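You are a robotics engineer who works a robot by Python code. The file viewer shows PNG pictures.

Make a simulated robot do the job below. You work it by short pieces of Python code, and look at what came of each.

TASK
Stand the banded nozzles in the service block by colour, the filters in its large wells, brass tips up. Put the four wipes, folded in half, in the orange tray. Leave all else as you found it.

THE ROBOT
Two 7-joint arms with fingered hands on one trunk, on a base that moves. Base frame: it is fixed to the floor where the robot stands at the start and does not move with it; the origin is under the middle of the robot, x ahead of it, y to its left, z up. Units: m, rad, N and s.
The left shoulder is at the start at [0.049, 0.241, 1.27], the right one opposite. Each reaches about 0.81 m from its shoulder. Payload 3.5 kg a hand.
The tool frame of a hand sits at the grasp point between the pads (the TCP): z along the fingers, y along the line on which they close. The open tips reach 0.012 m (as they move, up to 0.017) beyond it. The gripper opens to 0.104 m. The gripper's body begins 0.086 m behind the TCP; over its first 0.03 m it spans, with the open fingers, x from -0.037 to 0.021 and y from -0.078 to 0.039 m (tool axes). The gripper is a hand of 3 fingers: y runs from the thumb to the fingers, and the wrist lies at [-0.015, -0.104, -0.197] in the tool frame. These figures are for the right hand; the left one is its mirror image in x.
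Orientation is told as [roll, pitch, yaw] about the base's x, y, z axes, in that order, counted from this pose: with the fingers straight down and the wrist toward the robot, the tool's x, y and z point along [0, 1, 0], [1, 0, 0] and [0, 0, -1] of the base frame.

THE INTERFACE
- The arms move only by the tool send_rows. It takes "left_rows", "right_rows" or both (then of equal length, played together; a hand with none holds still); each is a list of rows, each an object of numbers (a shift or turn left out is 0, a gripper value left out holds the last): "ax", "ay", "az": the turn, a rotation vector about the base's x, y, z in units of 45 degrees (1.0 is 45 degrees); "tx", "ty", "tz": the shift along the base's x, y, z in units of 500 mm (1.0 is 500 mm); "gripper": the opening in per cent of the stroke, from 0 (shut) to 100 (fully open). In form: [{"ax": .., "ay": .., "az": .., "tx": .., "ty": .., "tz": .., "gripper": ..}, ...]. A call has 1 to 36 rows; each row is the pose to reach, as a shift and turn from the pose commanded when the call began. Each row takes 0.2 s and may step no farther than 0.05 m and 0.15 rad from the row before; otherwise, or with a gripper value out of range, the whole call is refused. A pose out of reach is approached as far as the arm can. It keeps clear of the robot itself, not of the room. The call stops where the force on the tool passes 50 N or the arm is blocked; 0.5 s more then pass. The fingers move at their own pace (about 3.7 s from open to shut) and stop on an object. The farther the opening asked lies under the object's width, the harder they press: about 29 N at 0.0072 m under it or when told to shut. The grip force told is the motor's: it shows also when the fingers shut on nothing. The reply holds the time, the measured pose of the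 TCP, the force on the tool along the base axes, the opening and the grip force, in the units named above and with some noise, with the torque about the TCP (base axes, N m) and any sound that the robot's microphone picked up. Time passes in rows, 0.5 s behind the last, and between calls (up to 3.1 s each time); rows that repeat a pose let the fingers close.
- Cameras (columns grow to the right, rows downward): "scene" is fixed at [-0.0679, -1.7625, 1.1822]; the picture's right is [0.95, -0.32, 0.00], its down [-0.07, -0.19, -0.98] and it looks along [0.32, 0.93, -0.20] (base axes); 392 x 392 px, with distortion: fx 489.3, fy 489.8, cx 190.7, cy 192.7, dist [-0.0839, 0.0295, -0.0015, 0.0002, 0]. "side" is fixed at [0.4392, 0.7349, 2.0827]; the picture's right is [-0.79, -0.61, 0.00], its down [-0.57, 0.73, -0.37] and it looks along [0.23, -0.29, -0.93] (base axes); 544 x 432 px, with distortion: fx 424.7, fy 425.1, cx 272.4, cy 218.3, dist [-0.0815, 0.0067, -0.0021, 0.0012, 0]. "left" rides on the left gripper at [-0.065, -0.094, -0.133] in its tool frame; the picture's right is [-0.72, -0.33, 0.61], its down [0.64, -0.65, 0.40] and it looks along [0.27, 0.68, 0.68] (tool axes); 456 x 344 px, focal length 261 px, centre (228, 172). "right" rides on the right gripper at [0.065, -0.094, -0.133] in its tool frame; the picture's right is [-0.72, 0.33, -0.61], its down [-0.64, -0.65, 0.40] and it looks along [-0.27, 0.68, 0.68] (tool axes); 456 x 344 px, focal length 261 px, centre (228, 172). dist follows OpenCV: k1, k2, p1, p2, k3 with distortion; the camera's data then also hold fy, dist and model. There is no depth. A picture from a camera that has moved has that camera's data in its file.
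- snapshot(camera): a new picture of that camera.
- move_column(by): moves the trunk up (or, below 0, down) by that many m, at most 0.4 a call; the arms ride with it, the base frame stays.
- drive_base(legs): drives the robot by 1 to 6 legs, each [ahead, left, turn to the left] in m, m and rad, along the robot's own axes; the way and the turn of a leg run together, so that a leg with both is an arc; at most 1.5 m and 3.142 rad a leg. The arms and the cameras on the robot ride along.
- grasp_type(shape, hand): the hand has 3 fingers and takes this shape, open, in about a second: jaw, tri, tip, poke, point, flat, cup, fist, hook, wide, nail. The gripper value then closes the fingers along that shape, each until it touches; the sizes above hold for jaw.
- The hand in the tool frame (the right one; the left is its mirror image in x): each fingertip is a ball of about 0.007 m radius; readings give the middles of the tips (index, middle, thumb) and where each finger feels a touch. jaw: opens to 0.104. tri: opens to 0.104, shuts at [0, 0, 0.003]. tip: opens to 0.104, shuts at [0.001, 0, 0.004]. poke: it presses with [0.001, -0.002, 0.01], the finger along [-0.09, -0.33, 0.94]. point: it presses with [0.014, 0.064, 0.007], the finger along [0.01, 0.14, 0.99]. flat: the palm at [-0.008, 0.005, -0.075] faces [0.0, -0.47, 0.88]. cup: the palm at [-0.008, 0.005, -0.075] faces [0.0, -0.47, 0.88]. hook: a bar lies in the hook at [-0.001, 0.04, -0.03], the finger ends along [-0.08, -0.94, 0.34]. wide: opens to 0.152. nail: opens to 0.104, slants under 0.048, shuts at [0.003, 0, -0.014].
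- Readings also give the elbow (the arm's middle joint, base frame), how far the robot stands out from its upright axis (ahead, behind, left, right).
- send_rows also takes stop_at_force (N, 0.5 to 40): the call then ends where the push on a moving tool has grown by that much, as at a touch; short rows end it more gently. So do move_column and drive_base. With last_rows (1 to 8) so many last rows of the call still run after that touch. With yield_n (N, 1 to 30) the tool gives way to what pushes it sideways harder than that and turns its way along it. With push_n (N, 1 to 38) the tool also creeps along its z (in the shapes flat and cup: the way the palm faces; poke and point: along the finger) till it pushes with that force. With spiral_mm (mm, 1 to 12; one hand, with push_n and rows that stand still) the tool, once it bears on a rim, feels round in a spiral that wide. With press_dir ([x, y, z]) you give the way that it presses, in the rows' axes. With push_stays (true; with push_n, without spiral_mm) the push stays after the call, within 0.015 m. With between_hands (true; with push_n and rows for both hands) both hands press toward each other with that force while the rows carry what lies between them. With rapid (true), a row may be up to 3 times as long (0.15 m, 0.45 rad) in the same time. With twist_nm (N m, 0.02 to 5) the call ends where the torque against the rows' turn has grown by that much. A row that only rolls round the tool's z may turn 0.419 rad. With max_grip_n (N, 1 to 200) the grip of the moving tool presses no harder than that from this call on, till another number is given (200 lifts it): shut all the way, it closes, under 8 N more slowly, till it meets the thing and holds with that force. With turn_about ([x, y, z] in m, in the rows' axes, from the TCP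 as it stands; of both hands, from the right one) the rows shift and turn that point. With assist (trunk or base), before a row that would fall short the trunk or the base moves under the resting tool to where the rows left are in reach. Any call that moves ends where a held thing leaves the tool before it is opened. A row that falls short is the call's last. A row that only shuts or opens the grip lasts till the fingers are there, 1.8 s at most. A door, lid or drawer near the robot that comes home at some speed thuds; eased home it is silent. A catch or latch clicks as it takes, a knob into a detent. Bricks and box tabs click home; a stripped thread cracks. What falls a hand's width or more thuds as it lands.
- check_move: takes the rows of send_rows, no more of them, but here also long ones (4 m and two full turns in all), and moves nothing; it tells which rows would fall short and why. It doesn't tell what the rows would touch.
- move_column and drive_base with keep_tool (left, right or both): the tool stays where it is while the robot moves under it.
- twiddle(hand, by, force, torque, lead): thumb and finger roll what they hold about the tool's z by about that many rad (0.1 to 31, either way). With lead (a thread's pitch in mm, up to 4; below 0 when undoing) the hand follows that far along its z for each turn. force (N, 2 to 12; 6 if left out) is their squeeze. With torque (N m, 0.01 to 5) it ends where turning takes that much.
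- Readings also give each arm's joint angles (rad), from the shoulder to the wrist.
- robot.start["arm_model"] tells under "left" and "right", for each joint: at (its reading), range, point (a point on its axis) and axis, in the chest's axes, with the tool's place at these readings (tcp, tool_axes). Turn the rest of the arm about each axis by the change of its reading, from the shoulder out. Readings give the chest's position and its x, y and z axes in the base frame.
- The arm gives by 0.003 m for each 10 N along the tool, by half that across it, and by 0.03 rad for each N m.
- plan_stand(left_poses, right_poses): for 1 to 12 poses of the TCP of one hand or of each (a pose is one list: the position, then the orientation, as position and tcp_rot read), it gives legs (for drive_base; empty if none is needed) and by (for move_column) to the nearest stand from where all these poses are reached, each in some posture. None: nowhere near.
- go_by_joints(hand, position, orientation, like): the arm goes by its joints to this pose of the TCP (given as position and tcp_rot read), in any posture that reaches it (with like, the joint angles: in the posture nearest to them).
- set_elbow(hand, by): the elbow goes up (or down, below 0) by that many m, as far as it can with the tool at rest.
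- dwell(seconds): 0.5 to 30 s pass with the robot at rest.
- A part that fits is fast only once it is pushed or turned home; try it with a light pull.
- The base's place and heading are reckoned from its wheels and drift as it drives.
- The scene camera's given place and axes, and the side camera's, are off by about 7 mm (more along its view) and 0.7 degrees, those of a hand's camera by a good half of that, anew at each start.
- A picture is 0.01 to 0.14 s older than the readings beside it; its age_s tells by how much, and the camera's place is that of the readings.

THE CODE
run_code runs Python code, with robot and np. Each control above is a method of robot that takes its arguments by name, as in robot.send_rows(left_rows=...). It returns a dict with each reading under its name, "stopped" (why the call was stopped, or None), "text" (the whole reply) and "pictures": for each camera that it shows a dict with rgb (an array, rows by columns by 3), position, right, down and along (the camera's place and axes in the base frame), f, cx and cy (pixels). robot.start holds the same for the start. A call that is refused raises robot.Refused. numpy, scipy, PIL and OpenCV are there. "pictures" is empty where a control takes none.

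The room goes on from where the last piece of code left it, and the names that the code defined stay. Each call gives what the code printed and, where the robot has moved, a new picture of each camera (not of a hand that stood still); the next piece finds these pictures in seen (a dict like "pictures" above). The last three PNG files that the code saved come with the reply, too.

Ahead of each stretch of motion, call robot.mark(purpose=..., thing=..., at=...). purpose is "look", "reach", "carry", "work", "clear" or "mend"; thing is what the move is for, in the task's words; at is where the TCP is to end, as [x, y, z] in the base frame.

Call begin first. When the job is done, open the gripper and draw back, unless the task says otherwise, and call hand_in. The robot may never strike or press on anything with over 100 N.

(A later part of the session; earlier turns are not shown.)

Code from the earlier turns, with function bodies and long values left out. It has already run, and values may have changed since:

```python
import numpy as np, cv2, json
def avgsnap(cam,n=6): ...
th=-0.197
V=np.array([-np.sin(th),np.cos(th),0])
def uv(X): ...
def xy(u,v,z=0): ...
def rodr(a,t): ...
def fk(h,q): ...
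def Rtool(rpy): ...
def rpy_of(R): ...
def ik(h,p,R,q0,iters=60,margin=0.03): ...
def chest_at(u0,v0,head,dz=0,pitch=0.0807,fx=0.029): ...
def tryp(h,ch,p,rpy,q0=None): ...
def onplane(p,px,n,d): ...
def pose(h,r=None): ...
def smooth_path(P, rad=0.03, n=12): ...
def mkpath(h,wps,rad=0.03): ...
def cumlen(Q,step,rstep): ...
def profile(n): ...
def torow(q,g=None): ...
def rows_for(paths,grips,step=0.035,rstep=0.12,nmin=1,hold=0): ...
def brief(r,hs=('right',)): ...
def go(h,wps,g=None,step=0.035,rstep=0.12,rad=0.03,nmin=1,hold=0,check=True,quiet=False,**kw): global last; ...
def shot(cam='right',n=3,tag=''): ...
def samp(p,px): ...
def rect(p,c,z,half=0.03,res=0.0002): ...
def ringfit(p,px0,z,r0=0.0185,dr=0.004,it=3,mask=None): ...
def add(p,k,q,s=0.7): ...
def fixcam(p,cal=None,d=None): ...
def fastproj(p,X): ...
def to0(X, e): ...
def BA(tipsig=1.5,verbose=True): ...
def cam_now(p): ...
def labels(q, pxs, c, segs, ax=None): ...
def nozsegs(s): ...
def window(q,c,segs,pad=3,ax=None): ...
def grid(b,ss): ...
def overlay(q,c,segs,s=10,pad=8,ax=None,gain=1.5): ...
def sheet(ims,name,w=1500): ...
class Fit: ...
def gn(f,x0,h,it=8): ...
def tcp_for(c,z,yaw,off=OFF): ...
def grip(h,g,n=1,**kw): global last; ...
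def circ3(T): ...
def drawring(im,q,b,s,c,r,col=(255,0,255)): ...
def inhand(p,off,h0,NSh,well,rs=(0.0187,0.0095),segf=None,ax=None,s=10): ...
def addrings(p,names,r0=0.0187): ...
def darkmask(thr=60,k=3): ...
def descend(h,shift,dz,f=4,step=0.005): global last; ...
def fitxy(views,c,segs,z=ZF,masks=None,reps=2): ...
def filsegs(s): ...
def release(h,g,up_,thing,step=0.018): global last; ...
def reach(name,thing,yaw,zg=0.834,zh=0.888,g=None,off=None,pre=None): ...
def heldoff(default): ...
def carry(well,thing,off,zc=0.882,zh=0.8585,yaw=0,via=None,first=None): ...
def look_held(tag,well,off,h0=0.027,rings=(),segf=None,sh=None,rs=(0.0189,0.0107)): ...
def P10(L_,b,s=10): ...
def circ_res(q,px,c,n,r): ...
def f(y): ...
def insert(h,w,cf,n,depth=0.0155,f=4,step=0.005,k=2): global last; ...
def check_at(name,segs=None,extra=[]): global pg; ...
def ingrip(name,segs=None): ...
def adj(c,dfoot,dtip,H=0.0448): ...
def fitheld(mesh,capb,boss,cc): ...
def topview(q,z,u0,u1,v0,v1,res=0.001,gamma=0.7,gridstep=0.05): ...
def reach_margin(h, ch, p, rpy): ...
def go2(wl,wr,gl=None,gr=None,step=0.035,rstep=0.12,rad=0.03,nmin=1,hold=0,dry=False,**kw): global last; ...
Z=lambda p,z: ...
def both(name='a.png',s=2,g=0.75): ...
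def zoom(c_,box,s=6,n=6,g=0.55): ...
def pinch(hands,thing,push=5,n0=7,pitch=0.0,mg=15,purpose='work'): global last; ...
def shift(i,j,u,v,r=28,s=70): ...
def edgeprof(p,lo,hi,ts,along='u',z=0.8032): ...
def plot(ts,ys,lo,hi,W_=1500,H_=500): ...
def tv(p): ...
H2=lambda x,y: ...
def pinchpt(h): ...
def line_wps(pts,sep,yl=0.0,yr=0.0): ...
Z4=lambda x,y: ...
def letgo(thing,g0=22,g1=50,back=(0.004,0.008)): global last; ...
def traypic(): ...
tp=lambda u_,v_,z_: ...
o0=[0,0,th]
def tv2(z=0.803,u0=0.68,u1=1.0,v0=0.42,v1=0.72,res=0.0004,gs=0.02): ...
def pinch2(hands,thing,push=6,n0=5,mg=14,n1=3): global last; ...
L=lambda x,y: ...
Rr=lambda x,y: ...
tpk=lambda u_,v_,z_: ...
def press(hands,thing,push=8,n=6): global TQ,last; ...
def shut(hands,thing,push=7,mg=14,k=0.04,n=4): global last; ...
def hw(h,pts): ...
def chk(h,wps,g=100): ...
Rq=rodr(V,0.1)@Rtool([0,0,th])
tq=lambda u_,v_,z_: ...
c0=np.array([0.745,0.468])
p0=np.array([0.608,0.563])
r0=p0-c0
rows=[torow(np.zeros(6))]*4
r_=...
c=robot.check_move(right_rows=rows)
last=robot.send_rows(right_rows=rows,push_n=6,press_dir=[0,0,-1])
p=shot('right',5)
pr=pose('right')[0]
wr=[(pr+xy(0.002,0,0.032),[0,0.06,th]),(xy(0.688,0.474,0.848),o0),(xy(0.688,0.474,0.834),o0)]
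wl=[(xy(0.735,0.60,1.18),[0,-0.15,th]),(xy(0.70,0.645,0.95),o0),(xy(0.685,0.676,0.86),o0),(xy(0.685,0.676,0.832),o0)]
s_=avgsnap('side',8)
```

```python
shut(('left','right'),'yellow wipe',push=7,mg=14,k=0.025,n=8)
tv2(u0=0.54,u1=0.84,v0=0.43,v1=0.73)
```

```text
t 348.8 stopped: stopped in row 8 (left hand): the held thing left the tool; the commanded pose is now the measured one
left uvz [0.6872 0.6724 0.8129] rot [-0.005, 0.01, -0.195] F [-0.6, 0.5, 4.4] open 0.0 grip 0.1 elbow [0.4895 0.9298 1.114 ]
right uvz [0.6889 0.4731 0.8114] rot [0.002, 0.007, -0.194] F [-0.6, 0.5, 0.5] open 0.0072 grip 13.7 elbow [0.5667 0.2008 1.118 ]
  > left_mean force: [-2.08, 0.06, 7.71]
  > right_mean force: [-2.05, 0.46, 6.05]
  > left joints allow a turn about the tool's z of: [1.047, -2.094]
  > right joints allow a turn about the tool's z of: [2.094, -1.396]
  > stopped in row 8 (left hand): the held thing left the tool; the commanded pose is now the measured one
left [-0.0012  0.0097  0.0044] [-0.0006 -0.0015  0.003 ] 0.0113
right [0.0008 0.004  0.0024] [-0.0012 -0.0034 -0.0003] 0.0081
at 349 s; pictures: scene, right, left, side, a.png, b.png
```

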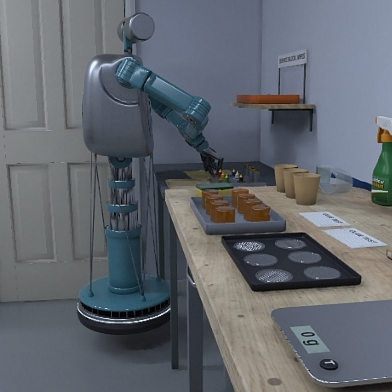

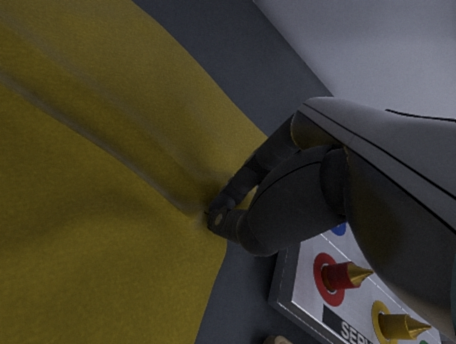

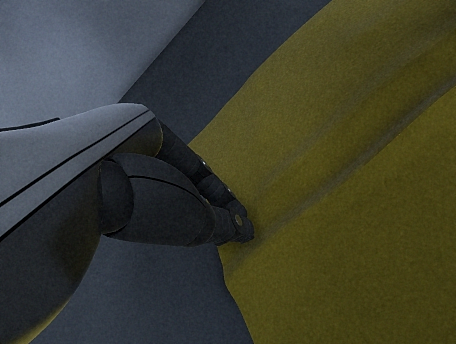

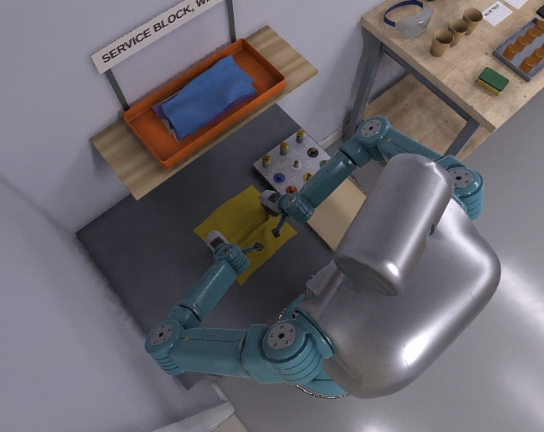

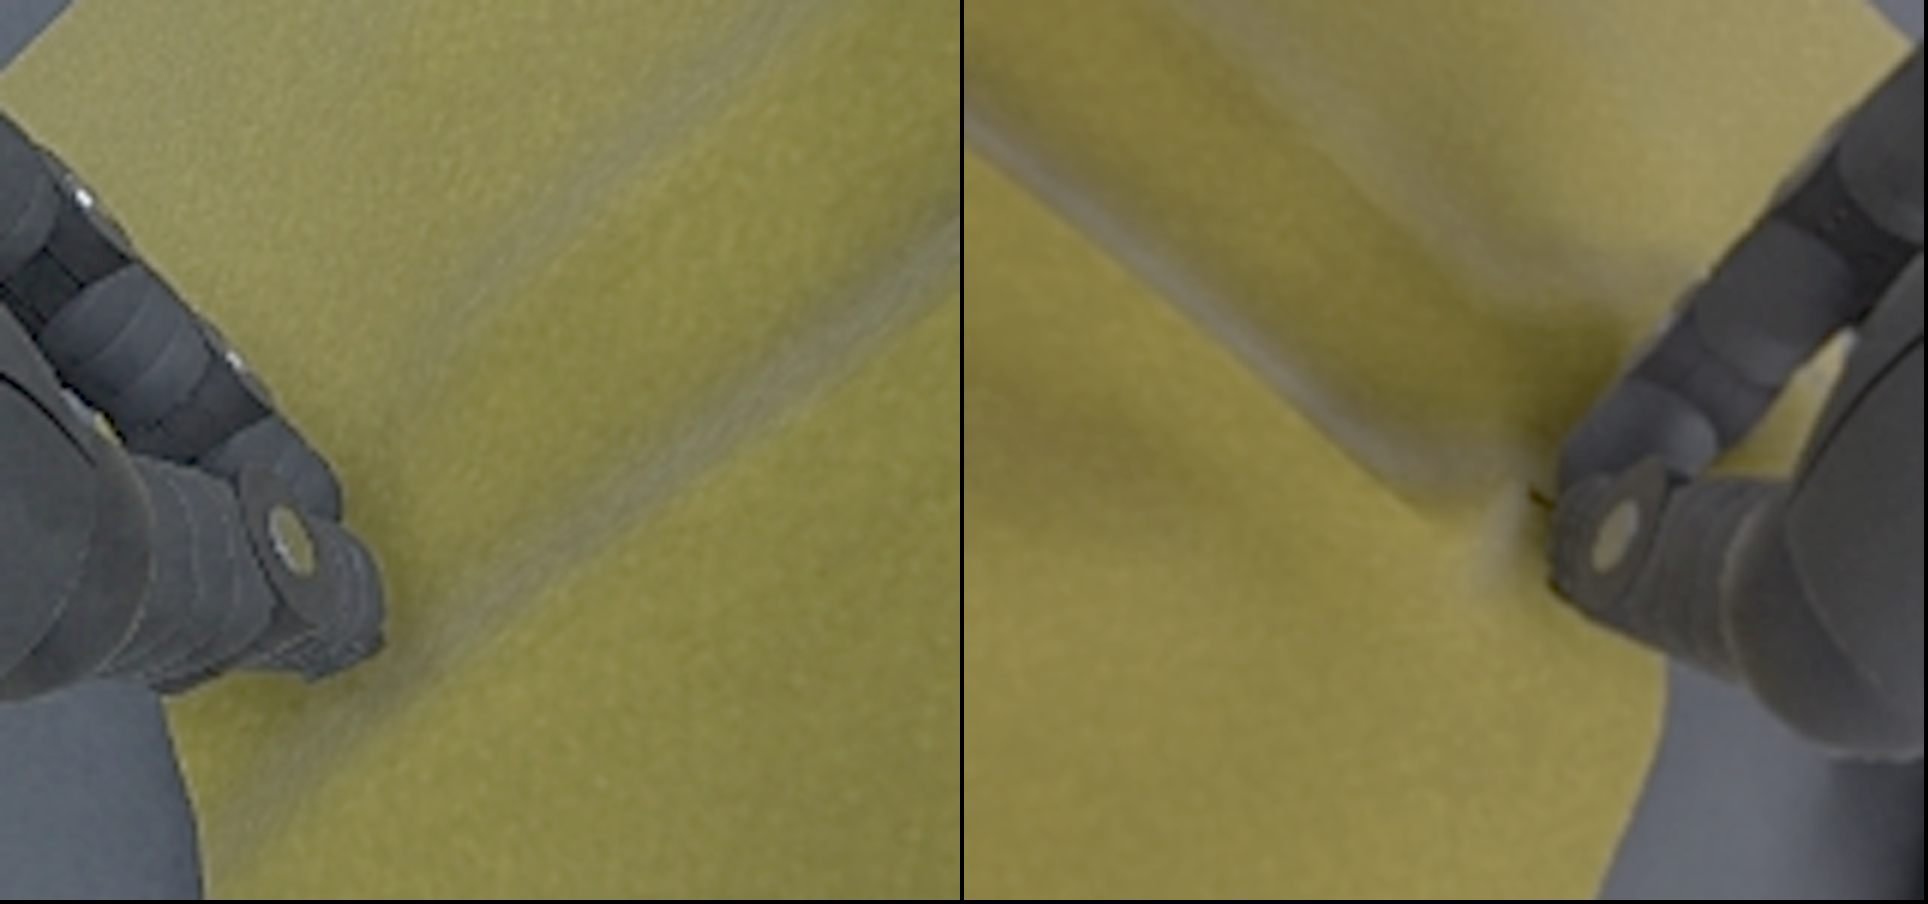

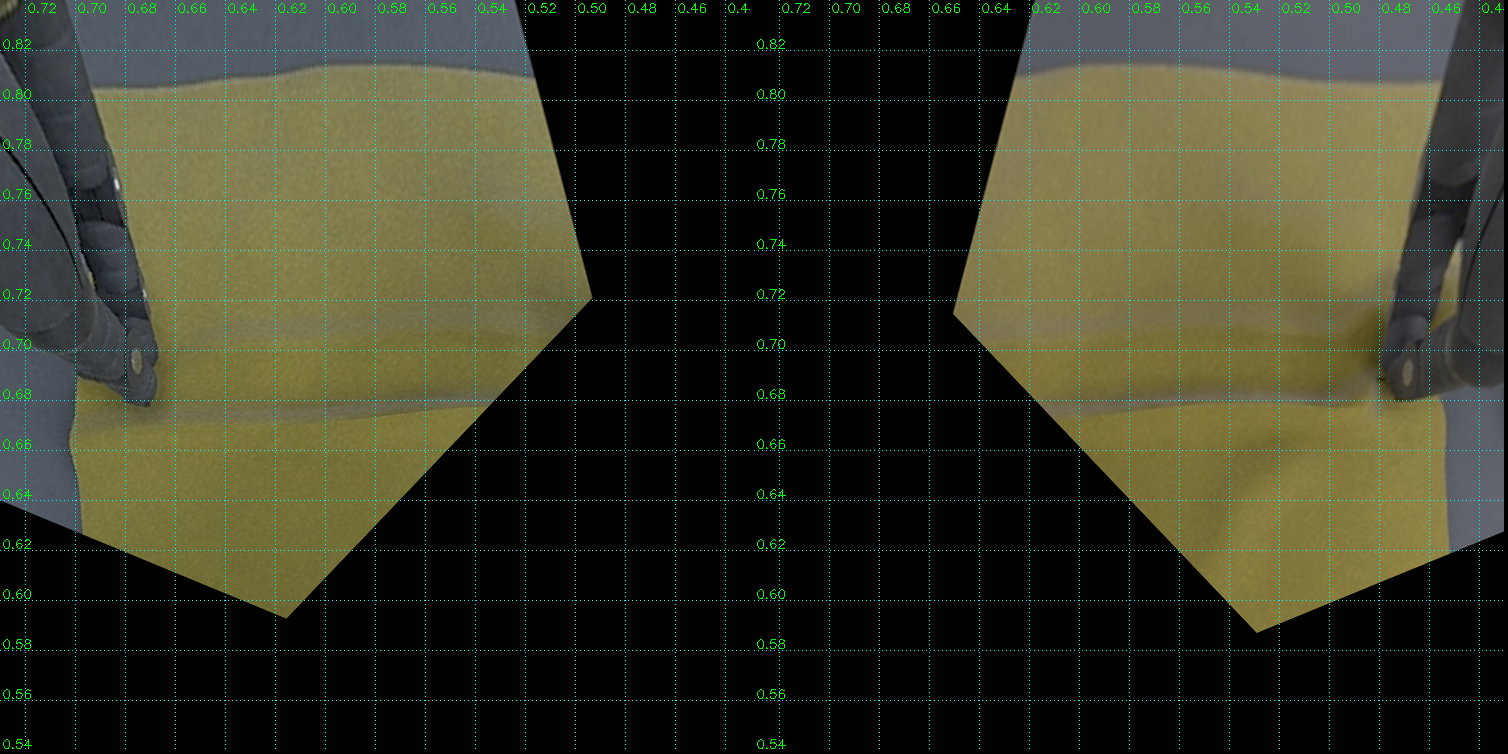

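```python
robot.mark(purpose='mend',thing='yellow wipe',at=[float(x) for x in xy(0.675,0.474,0.83)])
wl=[(xy(0.686,0.6725,0.83),o0),(xy(0.673,0.673,0.832),[0,0.012,th])]
wr=[(xy(0.688,0.473,0.83),o0),(xy(0.676,0.474,0.832),[0,0.004,th])]
rows=rows_for({'left':mkpath('left',wl,0.006),'right':mkpath('right',wr,0.006)},{'left':43,'right':43},0.008,0.12,1,0)
for k in rows:
    rows[k][0]['gripper']=6.0; rows[k][1]['gripper']=6.0
    rows[k]+= [rows[k][-1]]*2
last=robot.send_rows(**rows); brief(last,('left','right'))
for h in('left','right'): print(last[h+'_fingertips'])
tv2(u0=0.54,u1=0.84,v0=0.43,v1=0.73)
s_=avgsnap('side',10); s_['cam']='side'; s_['ep']=0
sheet([topview(cam_now(s_),0.803,0.52,0.88,0.41,0.77,0.0005,gamma=0.7,gridstep=0.02)],'a.png',1600)
both('c.png')
```

```text
t 350.4 stopped: None
left uvz [0.6734 0.6742 0.8304] rot [0.003, 0.01, -0.195] F [0.6, -0.2, 0.2] open 0.0452 grip 0.0 elbow [0.4846 0.939  1.12  ]
right uvz [0.6757 0.4744 0.8315] rot [0.002, 0.005, -0.194] F [0.3, 0.2, -0.3] open 0.0441 grip 0.1 elbow [0.5678 0.1949 1.123 ]
  > left_mean force: [0.45, -0.11, 0.24]
  > right_mean force: [0.13, 0.24, -0.19]
  > left joints allow a turn about the tool's z of: [1.047, -1.92]
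  > right joints allow a turn about the tool's z of: [1.92, -1.396]
[[-0.0001, 0.0292, 0.0041], [0.0092, -0.003, -0.0471], [0.0001, -0.0307, 0.0031]]
[[0.0005, 0.0291, 0.0043], [-0.0088, -0.0039, -0.0465], [0.0001, -0.0301, 0.0031]]
at 350 s; pictures: scene, right, left, side, b.png, a.png, c.png
```

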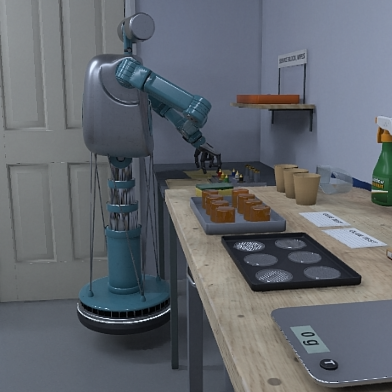

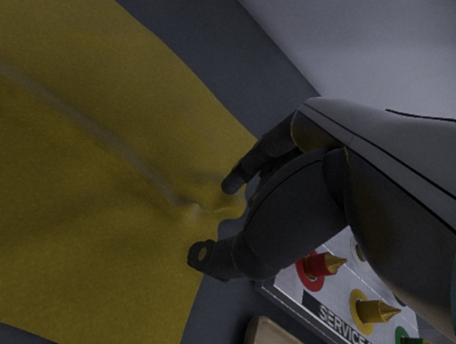

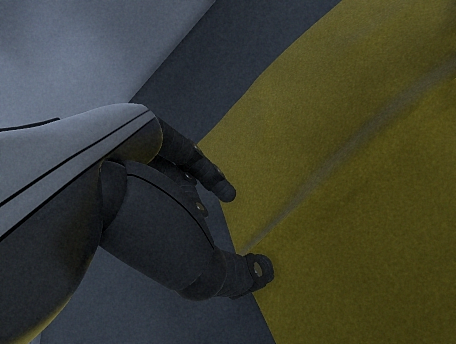

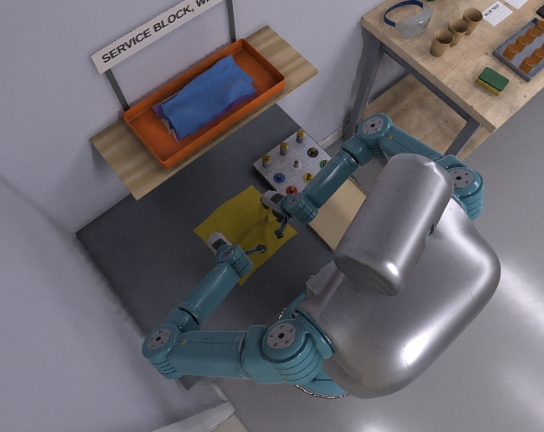

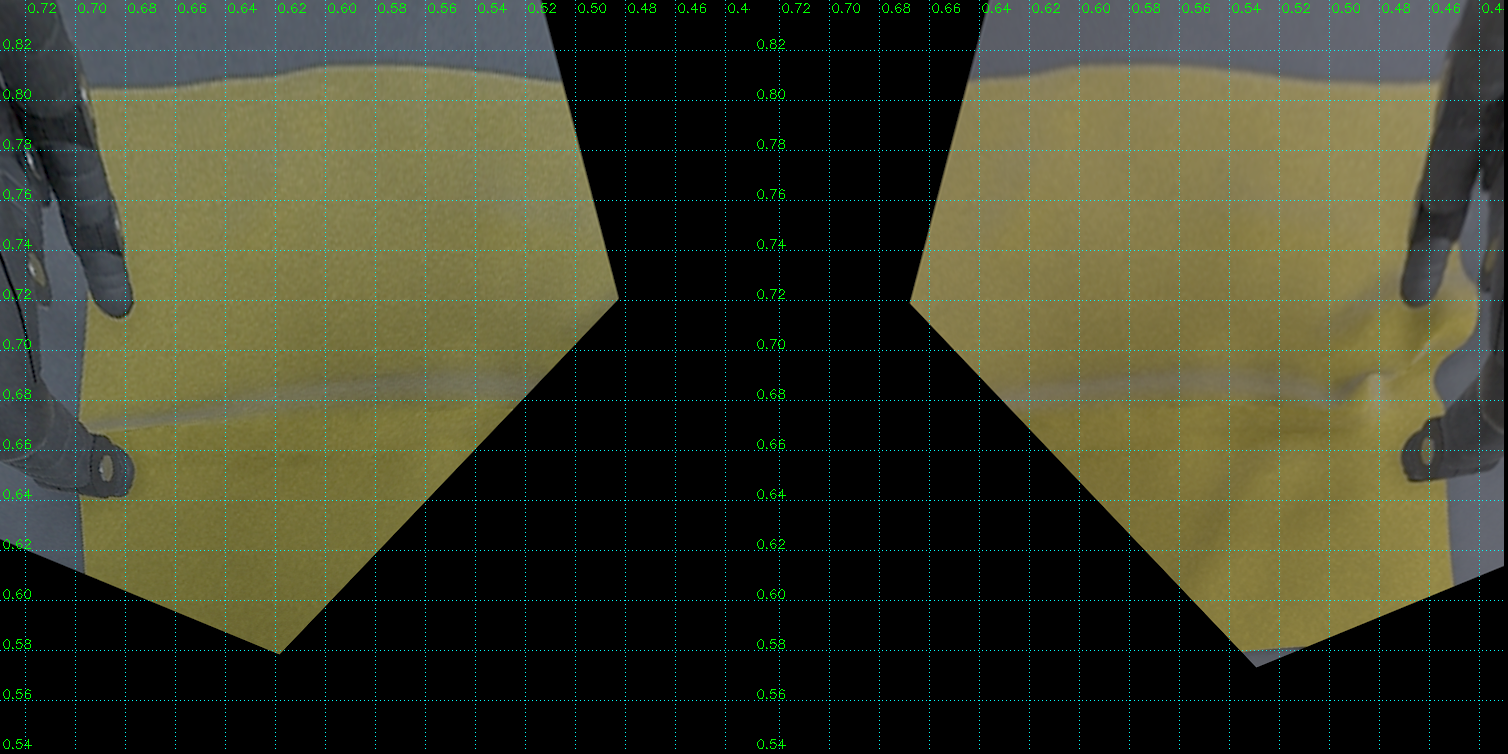

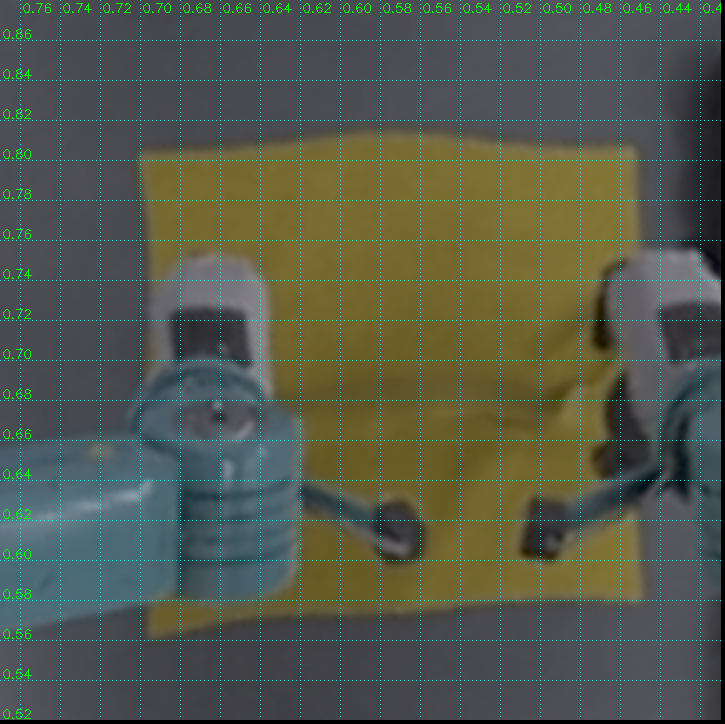

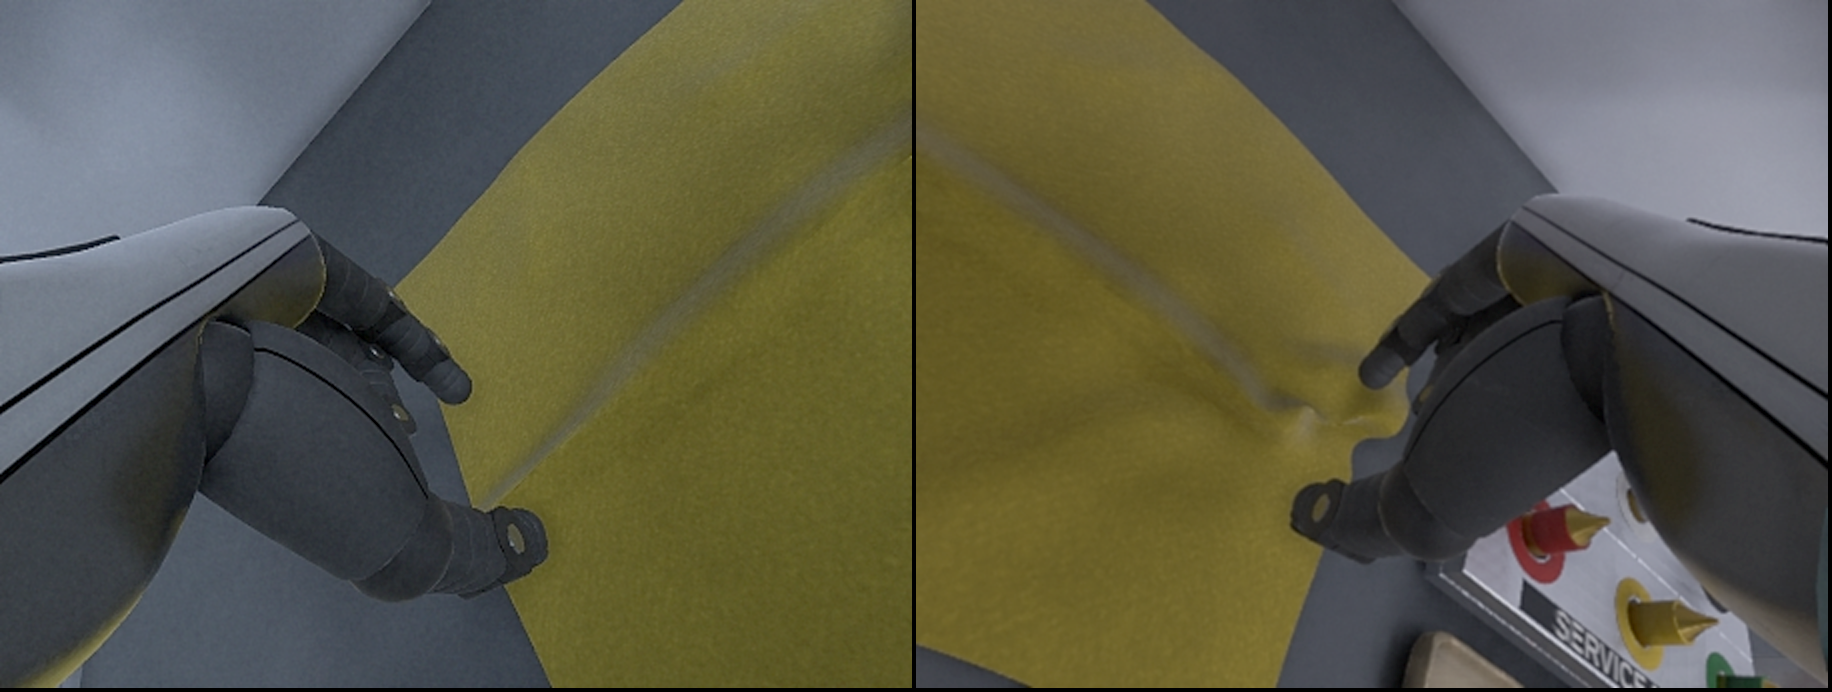

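```python
robot.mark(purpose='work',thing='yellow wipe',at=[float(x) for x in xy(0.685,0.475,0.812)])
go2([(xy(0.678,0.673,0.817),[0,0.016,th])],[(xy(0.685,0.475,0.817),[0,0.008,th])],step=0.009)
T0={h:np.array(last[h+'_ft_torque']) for h in('left','right')}
rows=[torow(np.zeros(6))]*6+[torow(np.zeros(6),17.0)]*4
last=robot.send_rows(left_rows=rows,right_rows=rows,push_n=9,max_grip_n=14); brief(last,('left','right'))
for h in('left','right'):
    T=np.array(last[h+'_fingertips']);print(h,T[0],T[2],round(np.linalg.norm(T[0]-T[2]),4),(np.array(last[h+'_ft_torque'])-T0[h])@V)
sheet([zoom('left',(190,130,350,280),s=6),zoom('right',(110,130,270,280),s=6)],'a.png',2000)
tv2(u0=0.54,u1=0.84,v0=0.43,v1=0.73)
```

```text
t 351.3 stopped: None
left uvz [0.6778 0.6727 0.817 ] rot [-0.004, 0.021, -0.196] F [0.7, 0.0, 1.0] open 0.0452 grip 0.0 elbow [0.4856 0.9341 1.114 ]
right uvz [0.6852 0.4748 0.8175] rot [0.002, 0.007, -0.194] F [-0.5, 0.1, 0.6] open 0.0441 grip 0.0 elbow [0.5659 0.1996 1.118 ]
  > left joints allow a turn about the tool's z of: [1.047, -1.92]
  > right joints allow a turn about the tool's z of: [2.094, -1.396]
t 354.2 stopped: None
left uvz [0.6785 0.6726 0.8106] rot [-0.005, 0.016, -0.196] F [0.2, 2.4, 10.0] open 0.0148 grip 2.2 elbow [0.484  0.9318 1.111 ]
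right uvz [0.6843 0.476  0.8112] rot [0.005, 0.005, -0.192] F [-3.0, 0.3, 11.8] open 0.0125 grip 2.6 elbow [0.5635 0.2012 1.113 ]
  > left_mean force: [0.71, 0.43, 6.81]
  > right_mean force: [-1.37, -0.36, 7.53]
  > right_touch: [-, -, [0.0025, -0.0125, 0.0109]]
  > left joints allow a turn about the tool's z of: [1.047, -2.094]
  > right joints allow a turn about the tool's z of: [2.094, -1.396]
left [-0.0013  0.0059  0.0023] [-0.0008 -0.0077  0.0006] 0.0137 -0.1255081106156194
right [0.0023 0.0074 0.0026] [-0.0004 -0.009   0.0005] 0.0168 0.10787239921076548
at 354 s; pictures: scene, right, left, side, a.png, b.png
```

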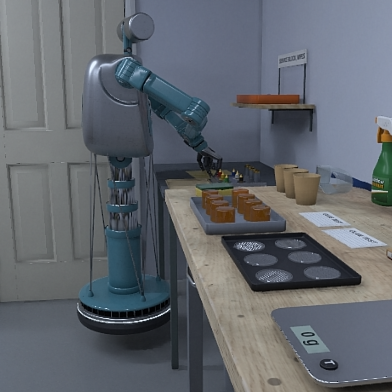

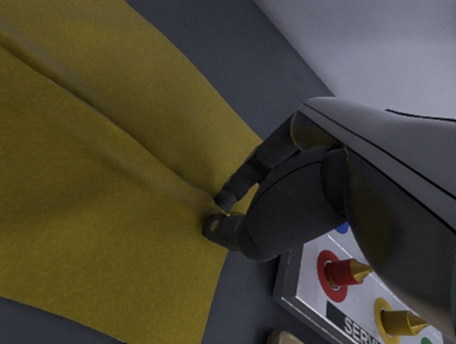

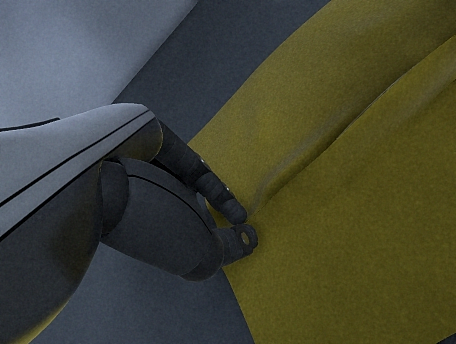

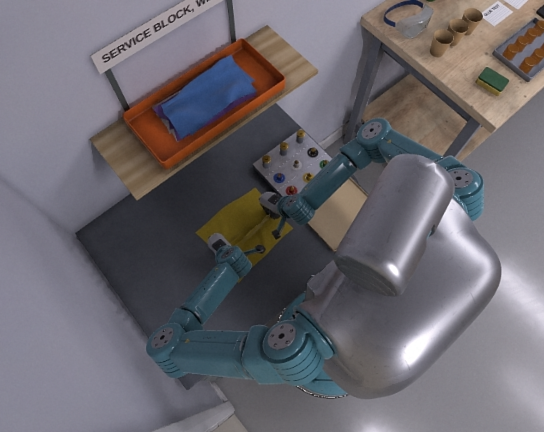

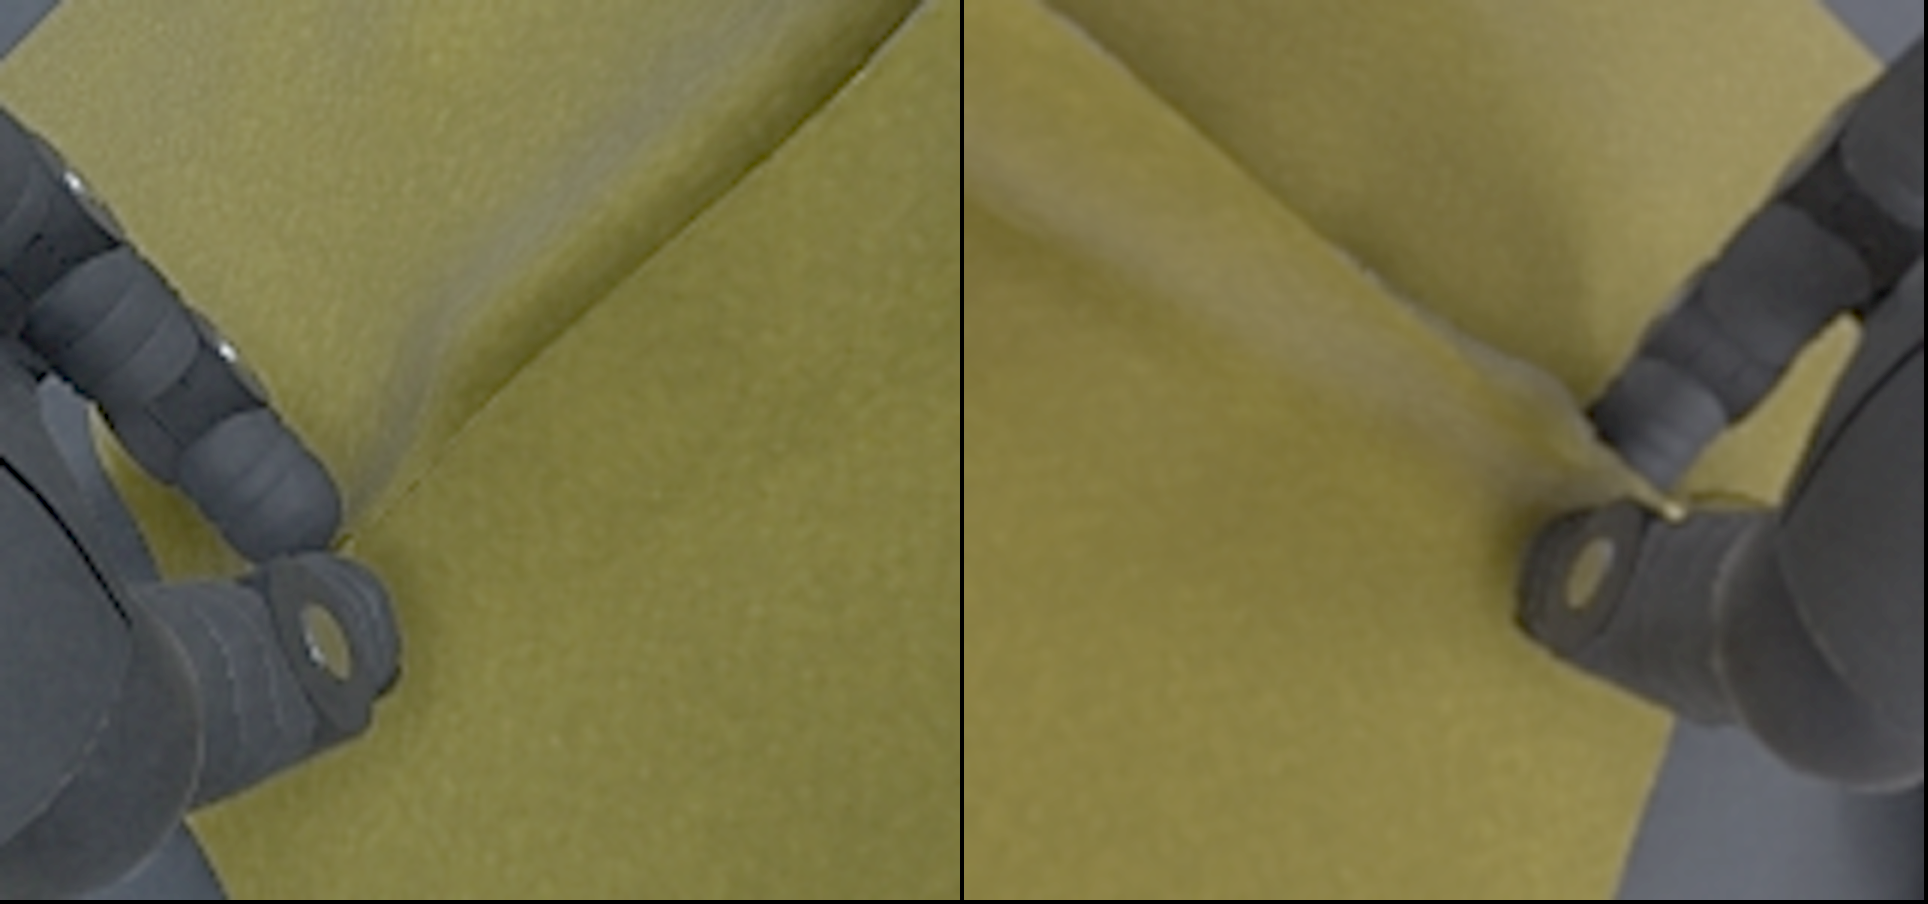

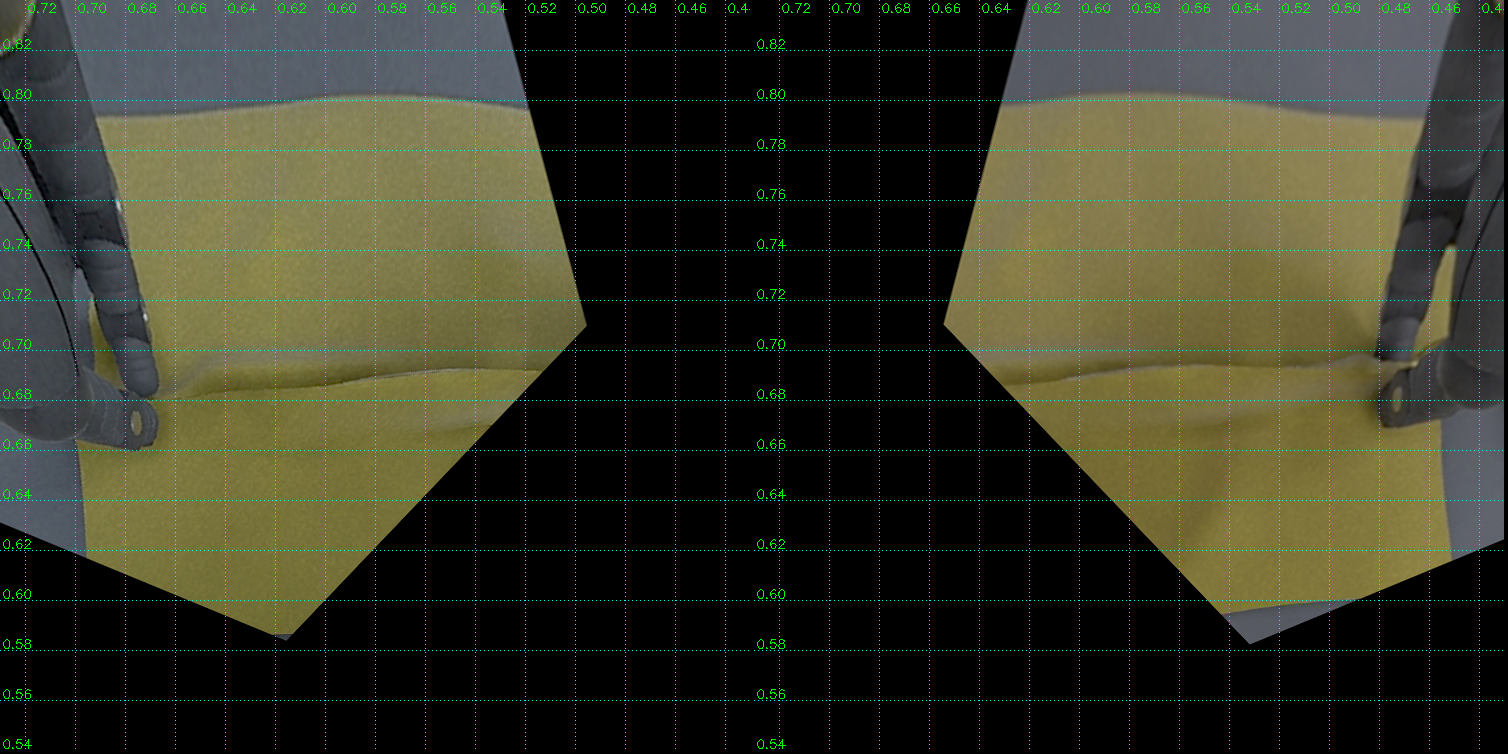

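```python
TQ={'left':0.0,'right':0.0}
shut(('left','right'),'yellow wipe',push=5,mg=14,n=5)
```

```text
t 356.0 stopped: None
left uvz [0.678  0.6724 0.8121] rot [-0.004, 0.019, -0.195] F [-0.2, 0.6, 5.9] open 0.0067 grip 13.7 elbow [0.484  0.9318 1.111 ]
right uvz [0.6847 0.4763 0.812 ] rot [-0.002, 0.009, -0.199] F [-1.7, 1.1, 4.8] open 0.0072 grip 13.6 elbow [0.5633 0.2022 1.113 ]
  > left_mean force: [0.15, 0.69, 5.92]
  > right_mean force: [-1.9, 1.06, 5.13]
  > left joints allow a turn about the tool's z of: [1.047, -2.094]
  > right joints allow a turn about the tool's z of: [2.094, -1.396]
left [-0.0007  0.0061  0.0031] [-0.0003 -0.0072  0.0014] 0.0134
right [0.0009 0.0061 0.0028] [ 0.0001 -0.0096  0.0023] 0.0157
at 356 s; pictures: scene, right, left, side, a.png
```

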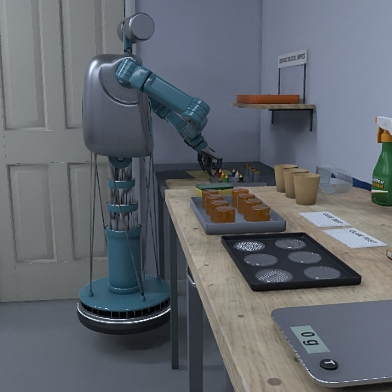

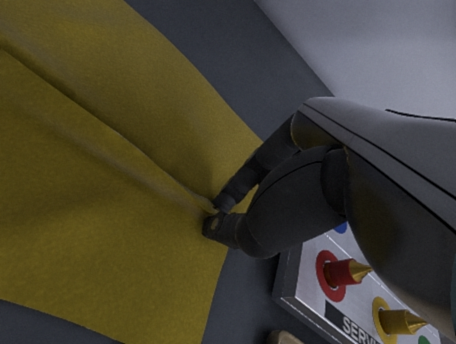

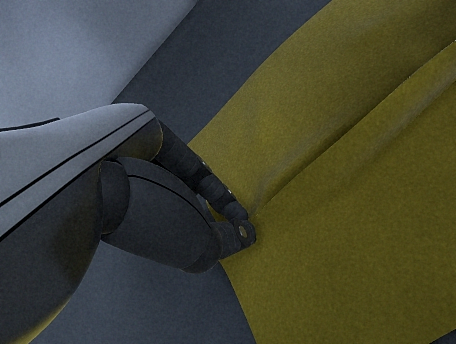

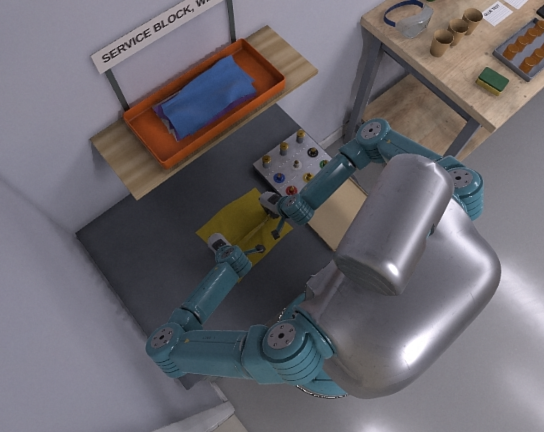

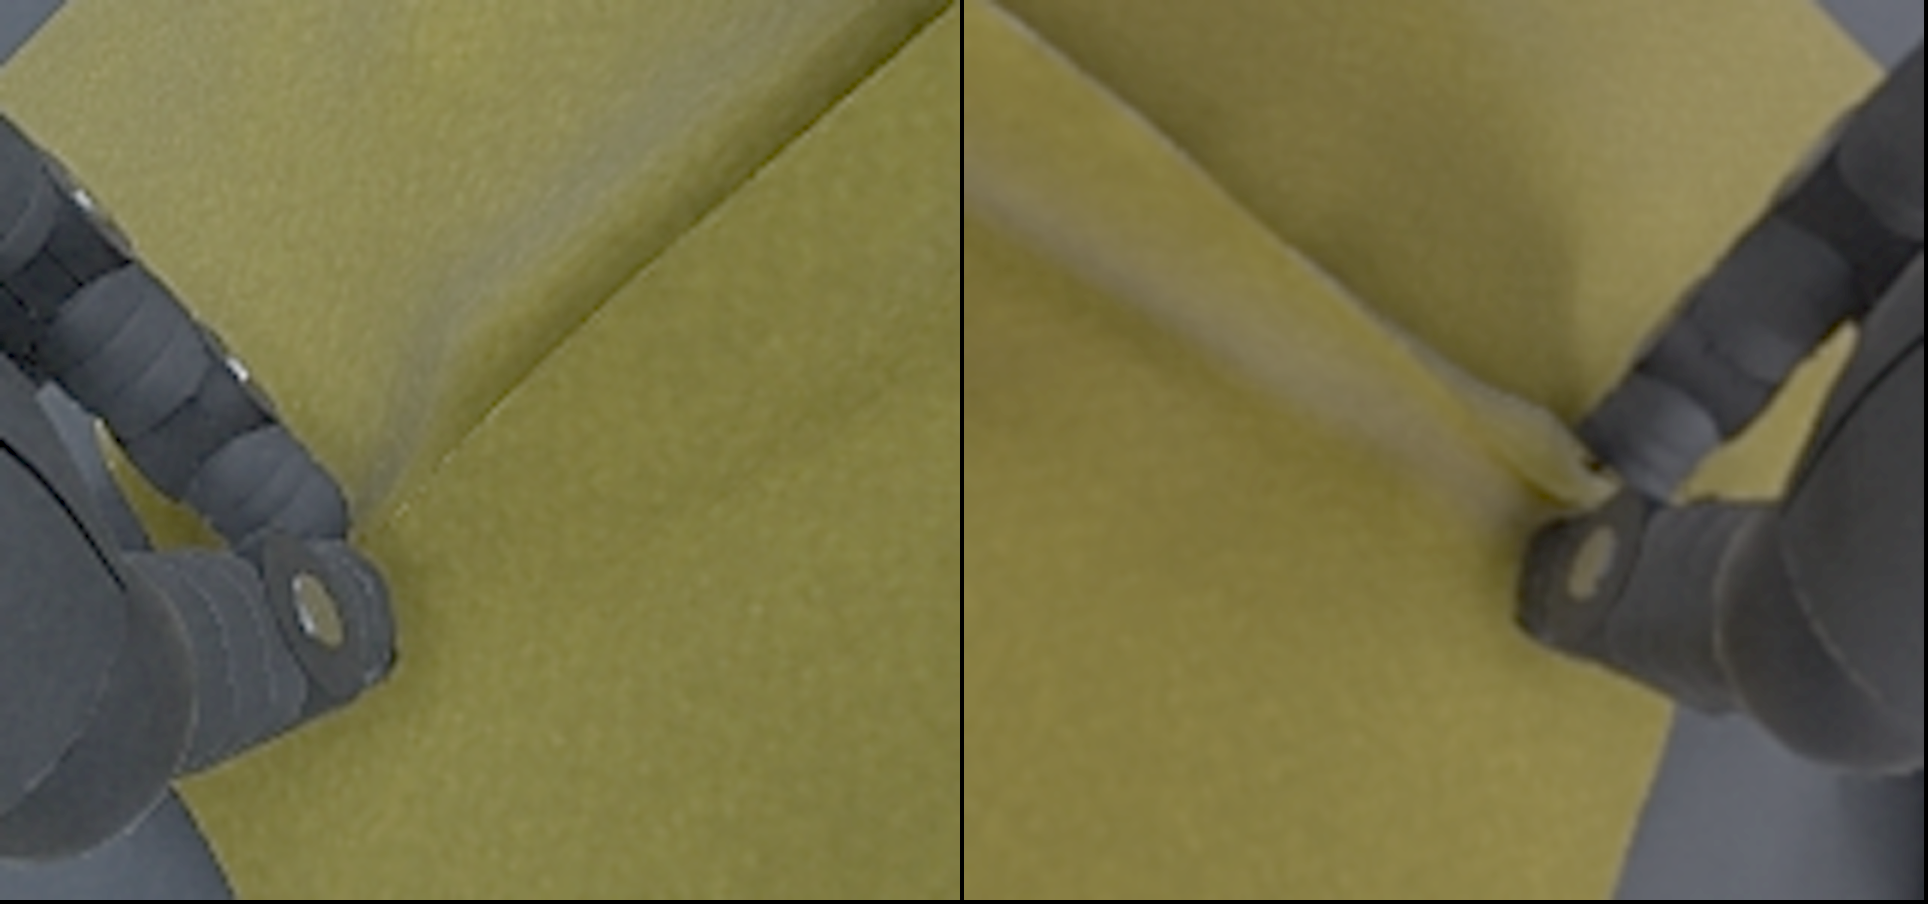

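```python
def dist(h):
    T=np.array(last[h+'_fingertips']);return float(np.linalg.norm(T[0]-T[2]))
robot.mark(purpose='carry',thing='yellow wipe',at=[float(x) for x in xy(0.725,0.46,0.975)])
go2([(xy(0.679,0.671,0.848),o0)],[(xy(0.685,0.4765,0.848),o0)],step=0.011)
print(dist('left'),dist('right'))
if last['stopped'] is None and min(dist('left'),dist('right'))>0.0122:
    go2([(xy(0.70,0.668,0.92),o0),(xy(0.722,0.655,0.975),o0)],[(xy(0.703,0.4735,0.92),o0),(xy(0.724,0.4605,0.975),o0)],step=0.016)
    print(dist('left'),dist('right'))
both()
sheet([zoom('scene',(180,105,260,185),s=11,n=8,g=0.7)],'b.png')
```

```text
t 357.5 stopped: None
left uvz [0.6789 0.6712 0.8463] rot [-0.002, 0.007, -0.204] F [0.4, 0.2, 0.0] open 0.0064 grip 14.2 elbow [0.4854 0.9402 1.123 ]
right uvz [0.685  0.4748 0.846 ] rot [0.004, -0.004, -0.201] F [-0.1, 0.5, -0.6] open 0.0072 grip 14.0 elbow [0.5684 0.192  1.126 ]
  > left joints allow a turn about the tool's z of: [1.047, -1.745]
  > right joints allow a turn about the tool's z of: [1.92, -1.396]
0.012521182052825524 0.015728318409798294
t 360.1 stopped: None
left uvz [0.7225 0.6552 0.9749] rot [0.007, -0.002, -0.196] F [-0.1, -0.1, 0.1] open 0.0064 grip 14.0 elbow [0.5256 0.9329 1.178 ]
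right uvz [0.7248 0.4606 0.9756] rot [-0.003, -0.002, -0.192] F [-0.4, 0.3, -0.3] open 0.0072 grip 14.0 elbow [0.5904 0.1688 1.199 ]
  > left joints allow a turn about the tool's z of: [4.014, -1.745]
  > right joints allow a turn about the tool's z of: [1.745, -3.84]
0.012521182052825524 0.015728318409798294
at 361 s; pictures: scene, right, left, side, a.png, b.png
```

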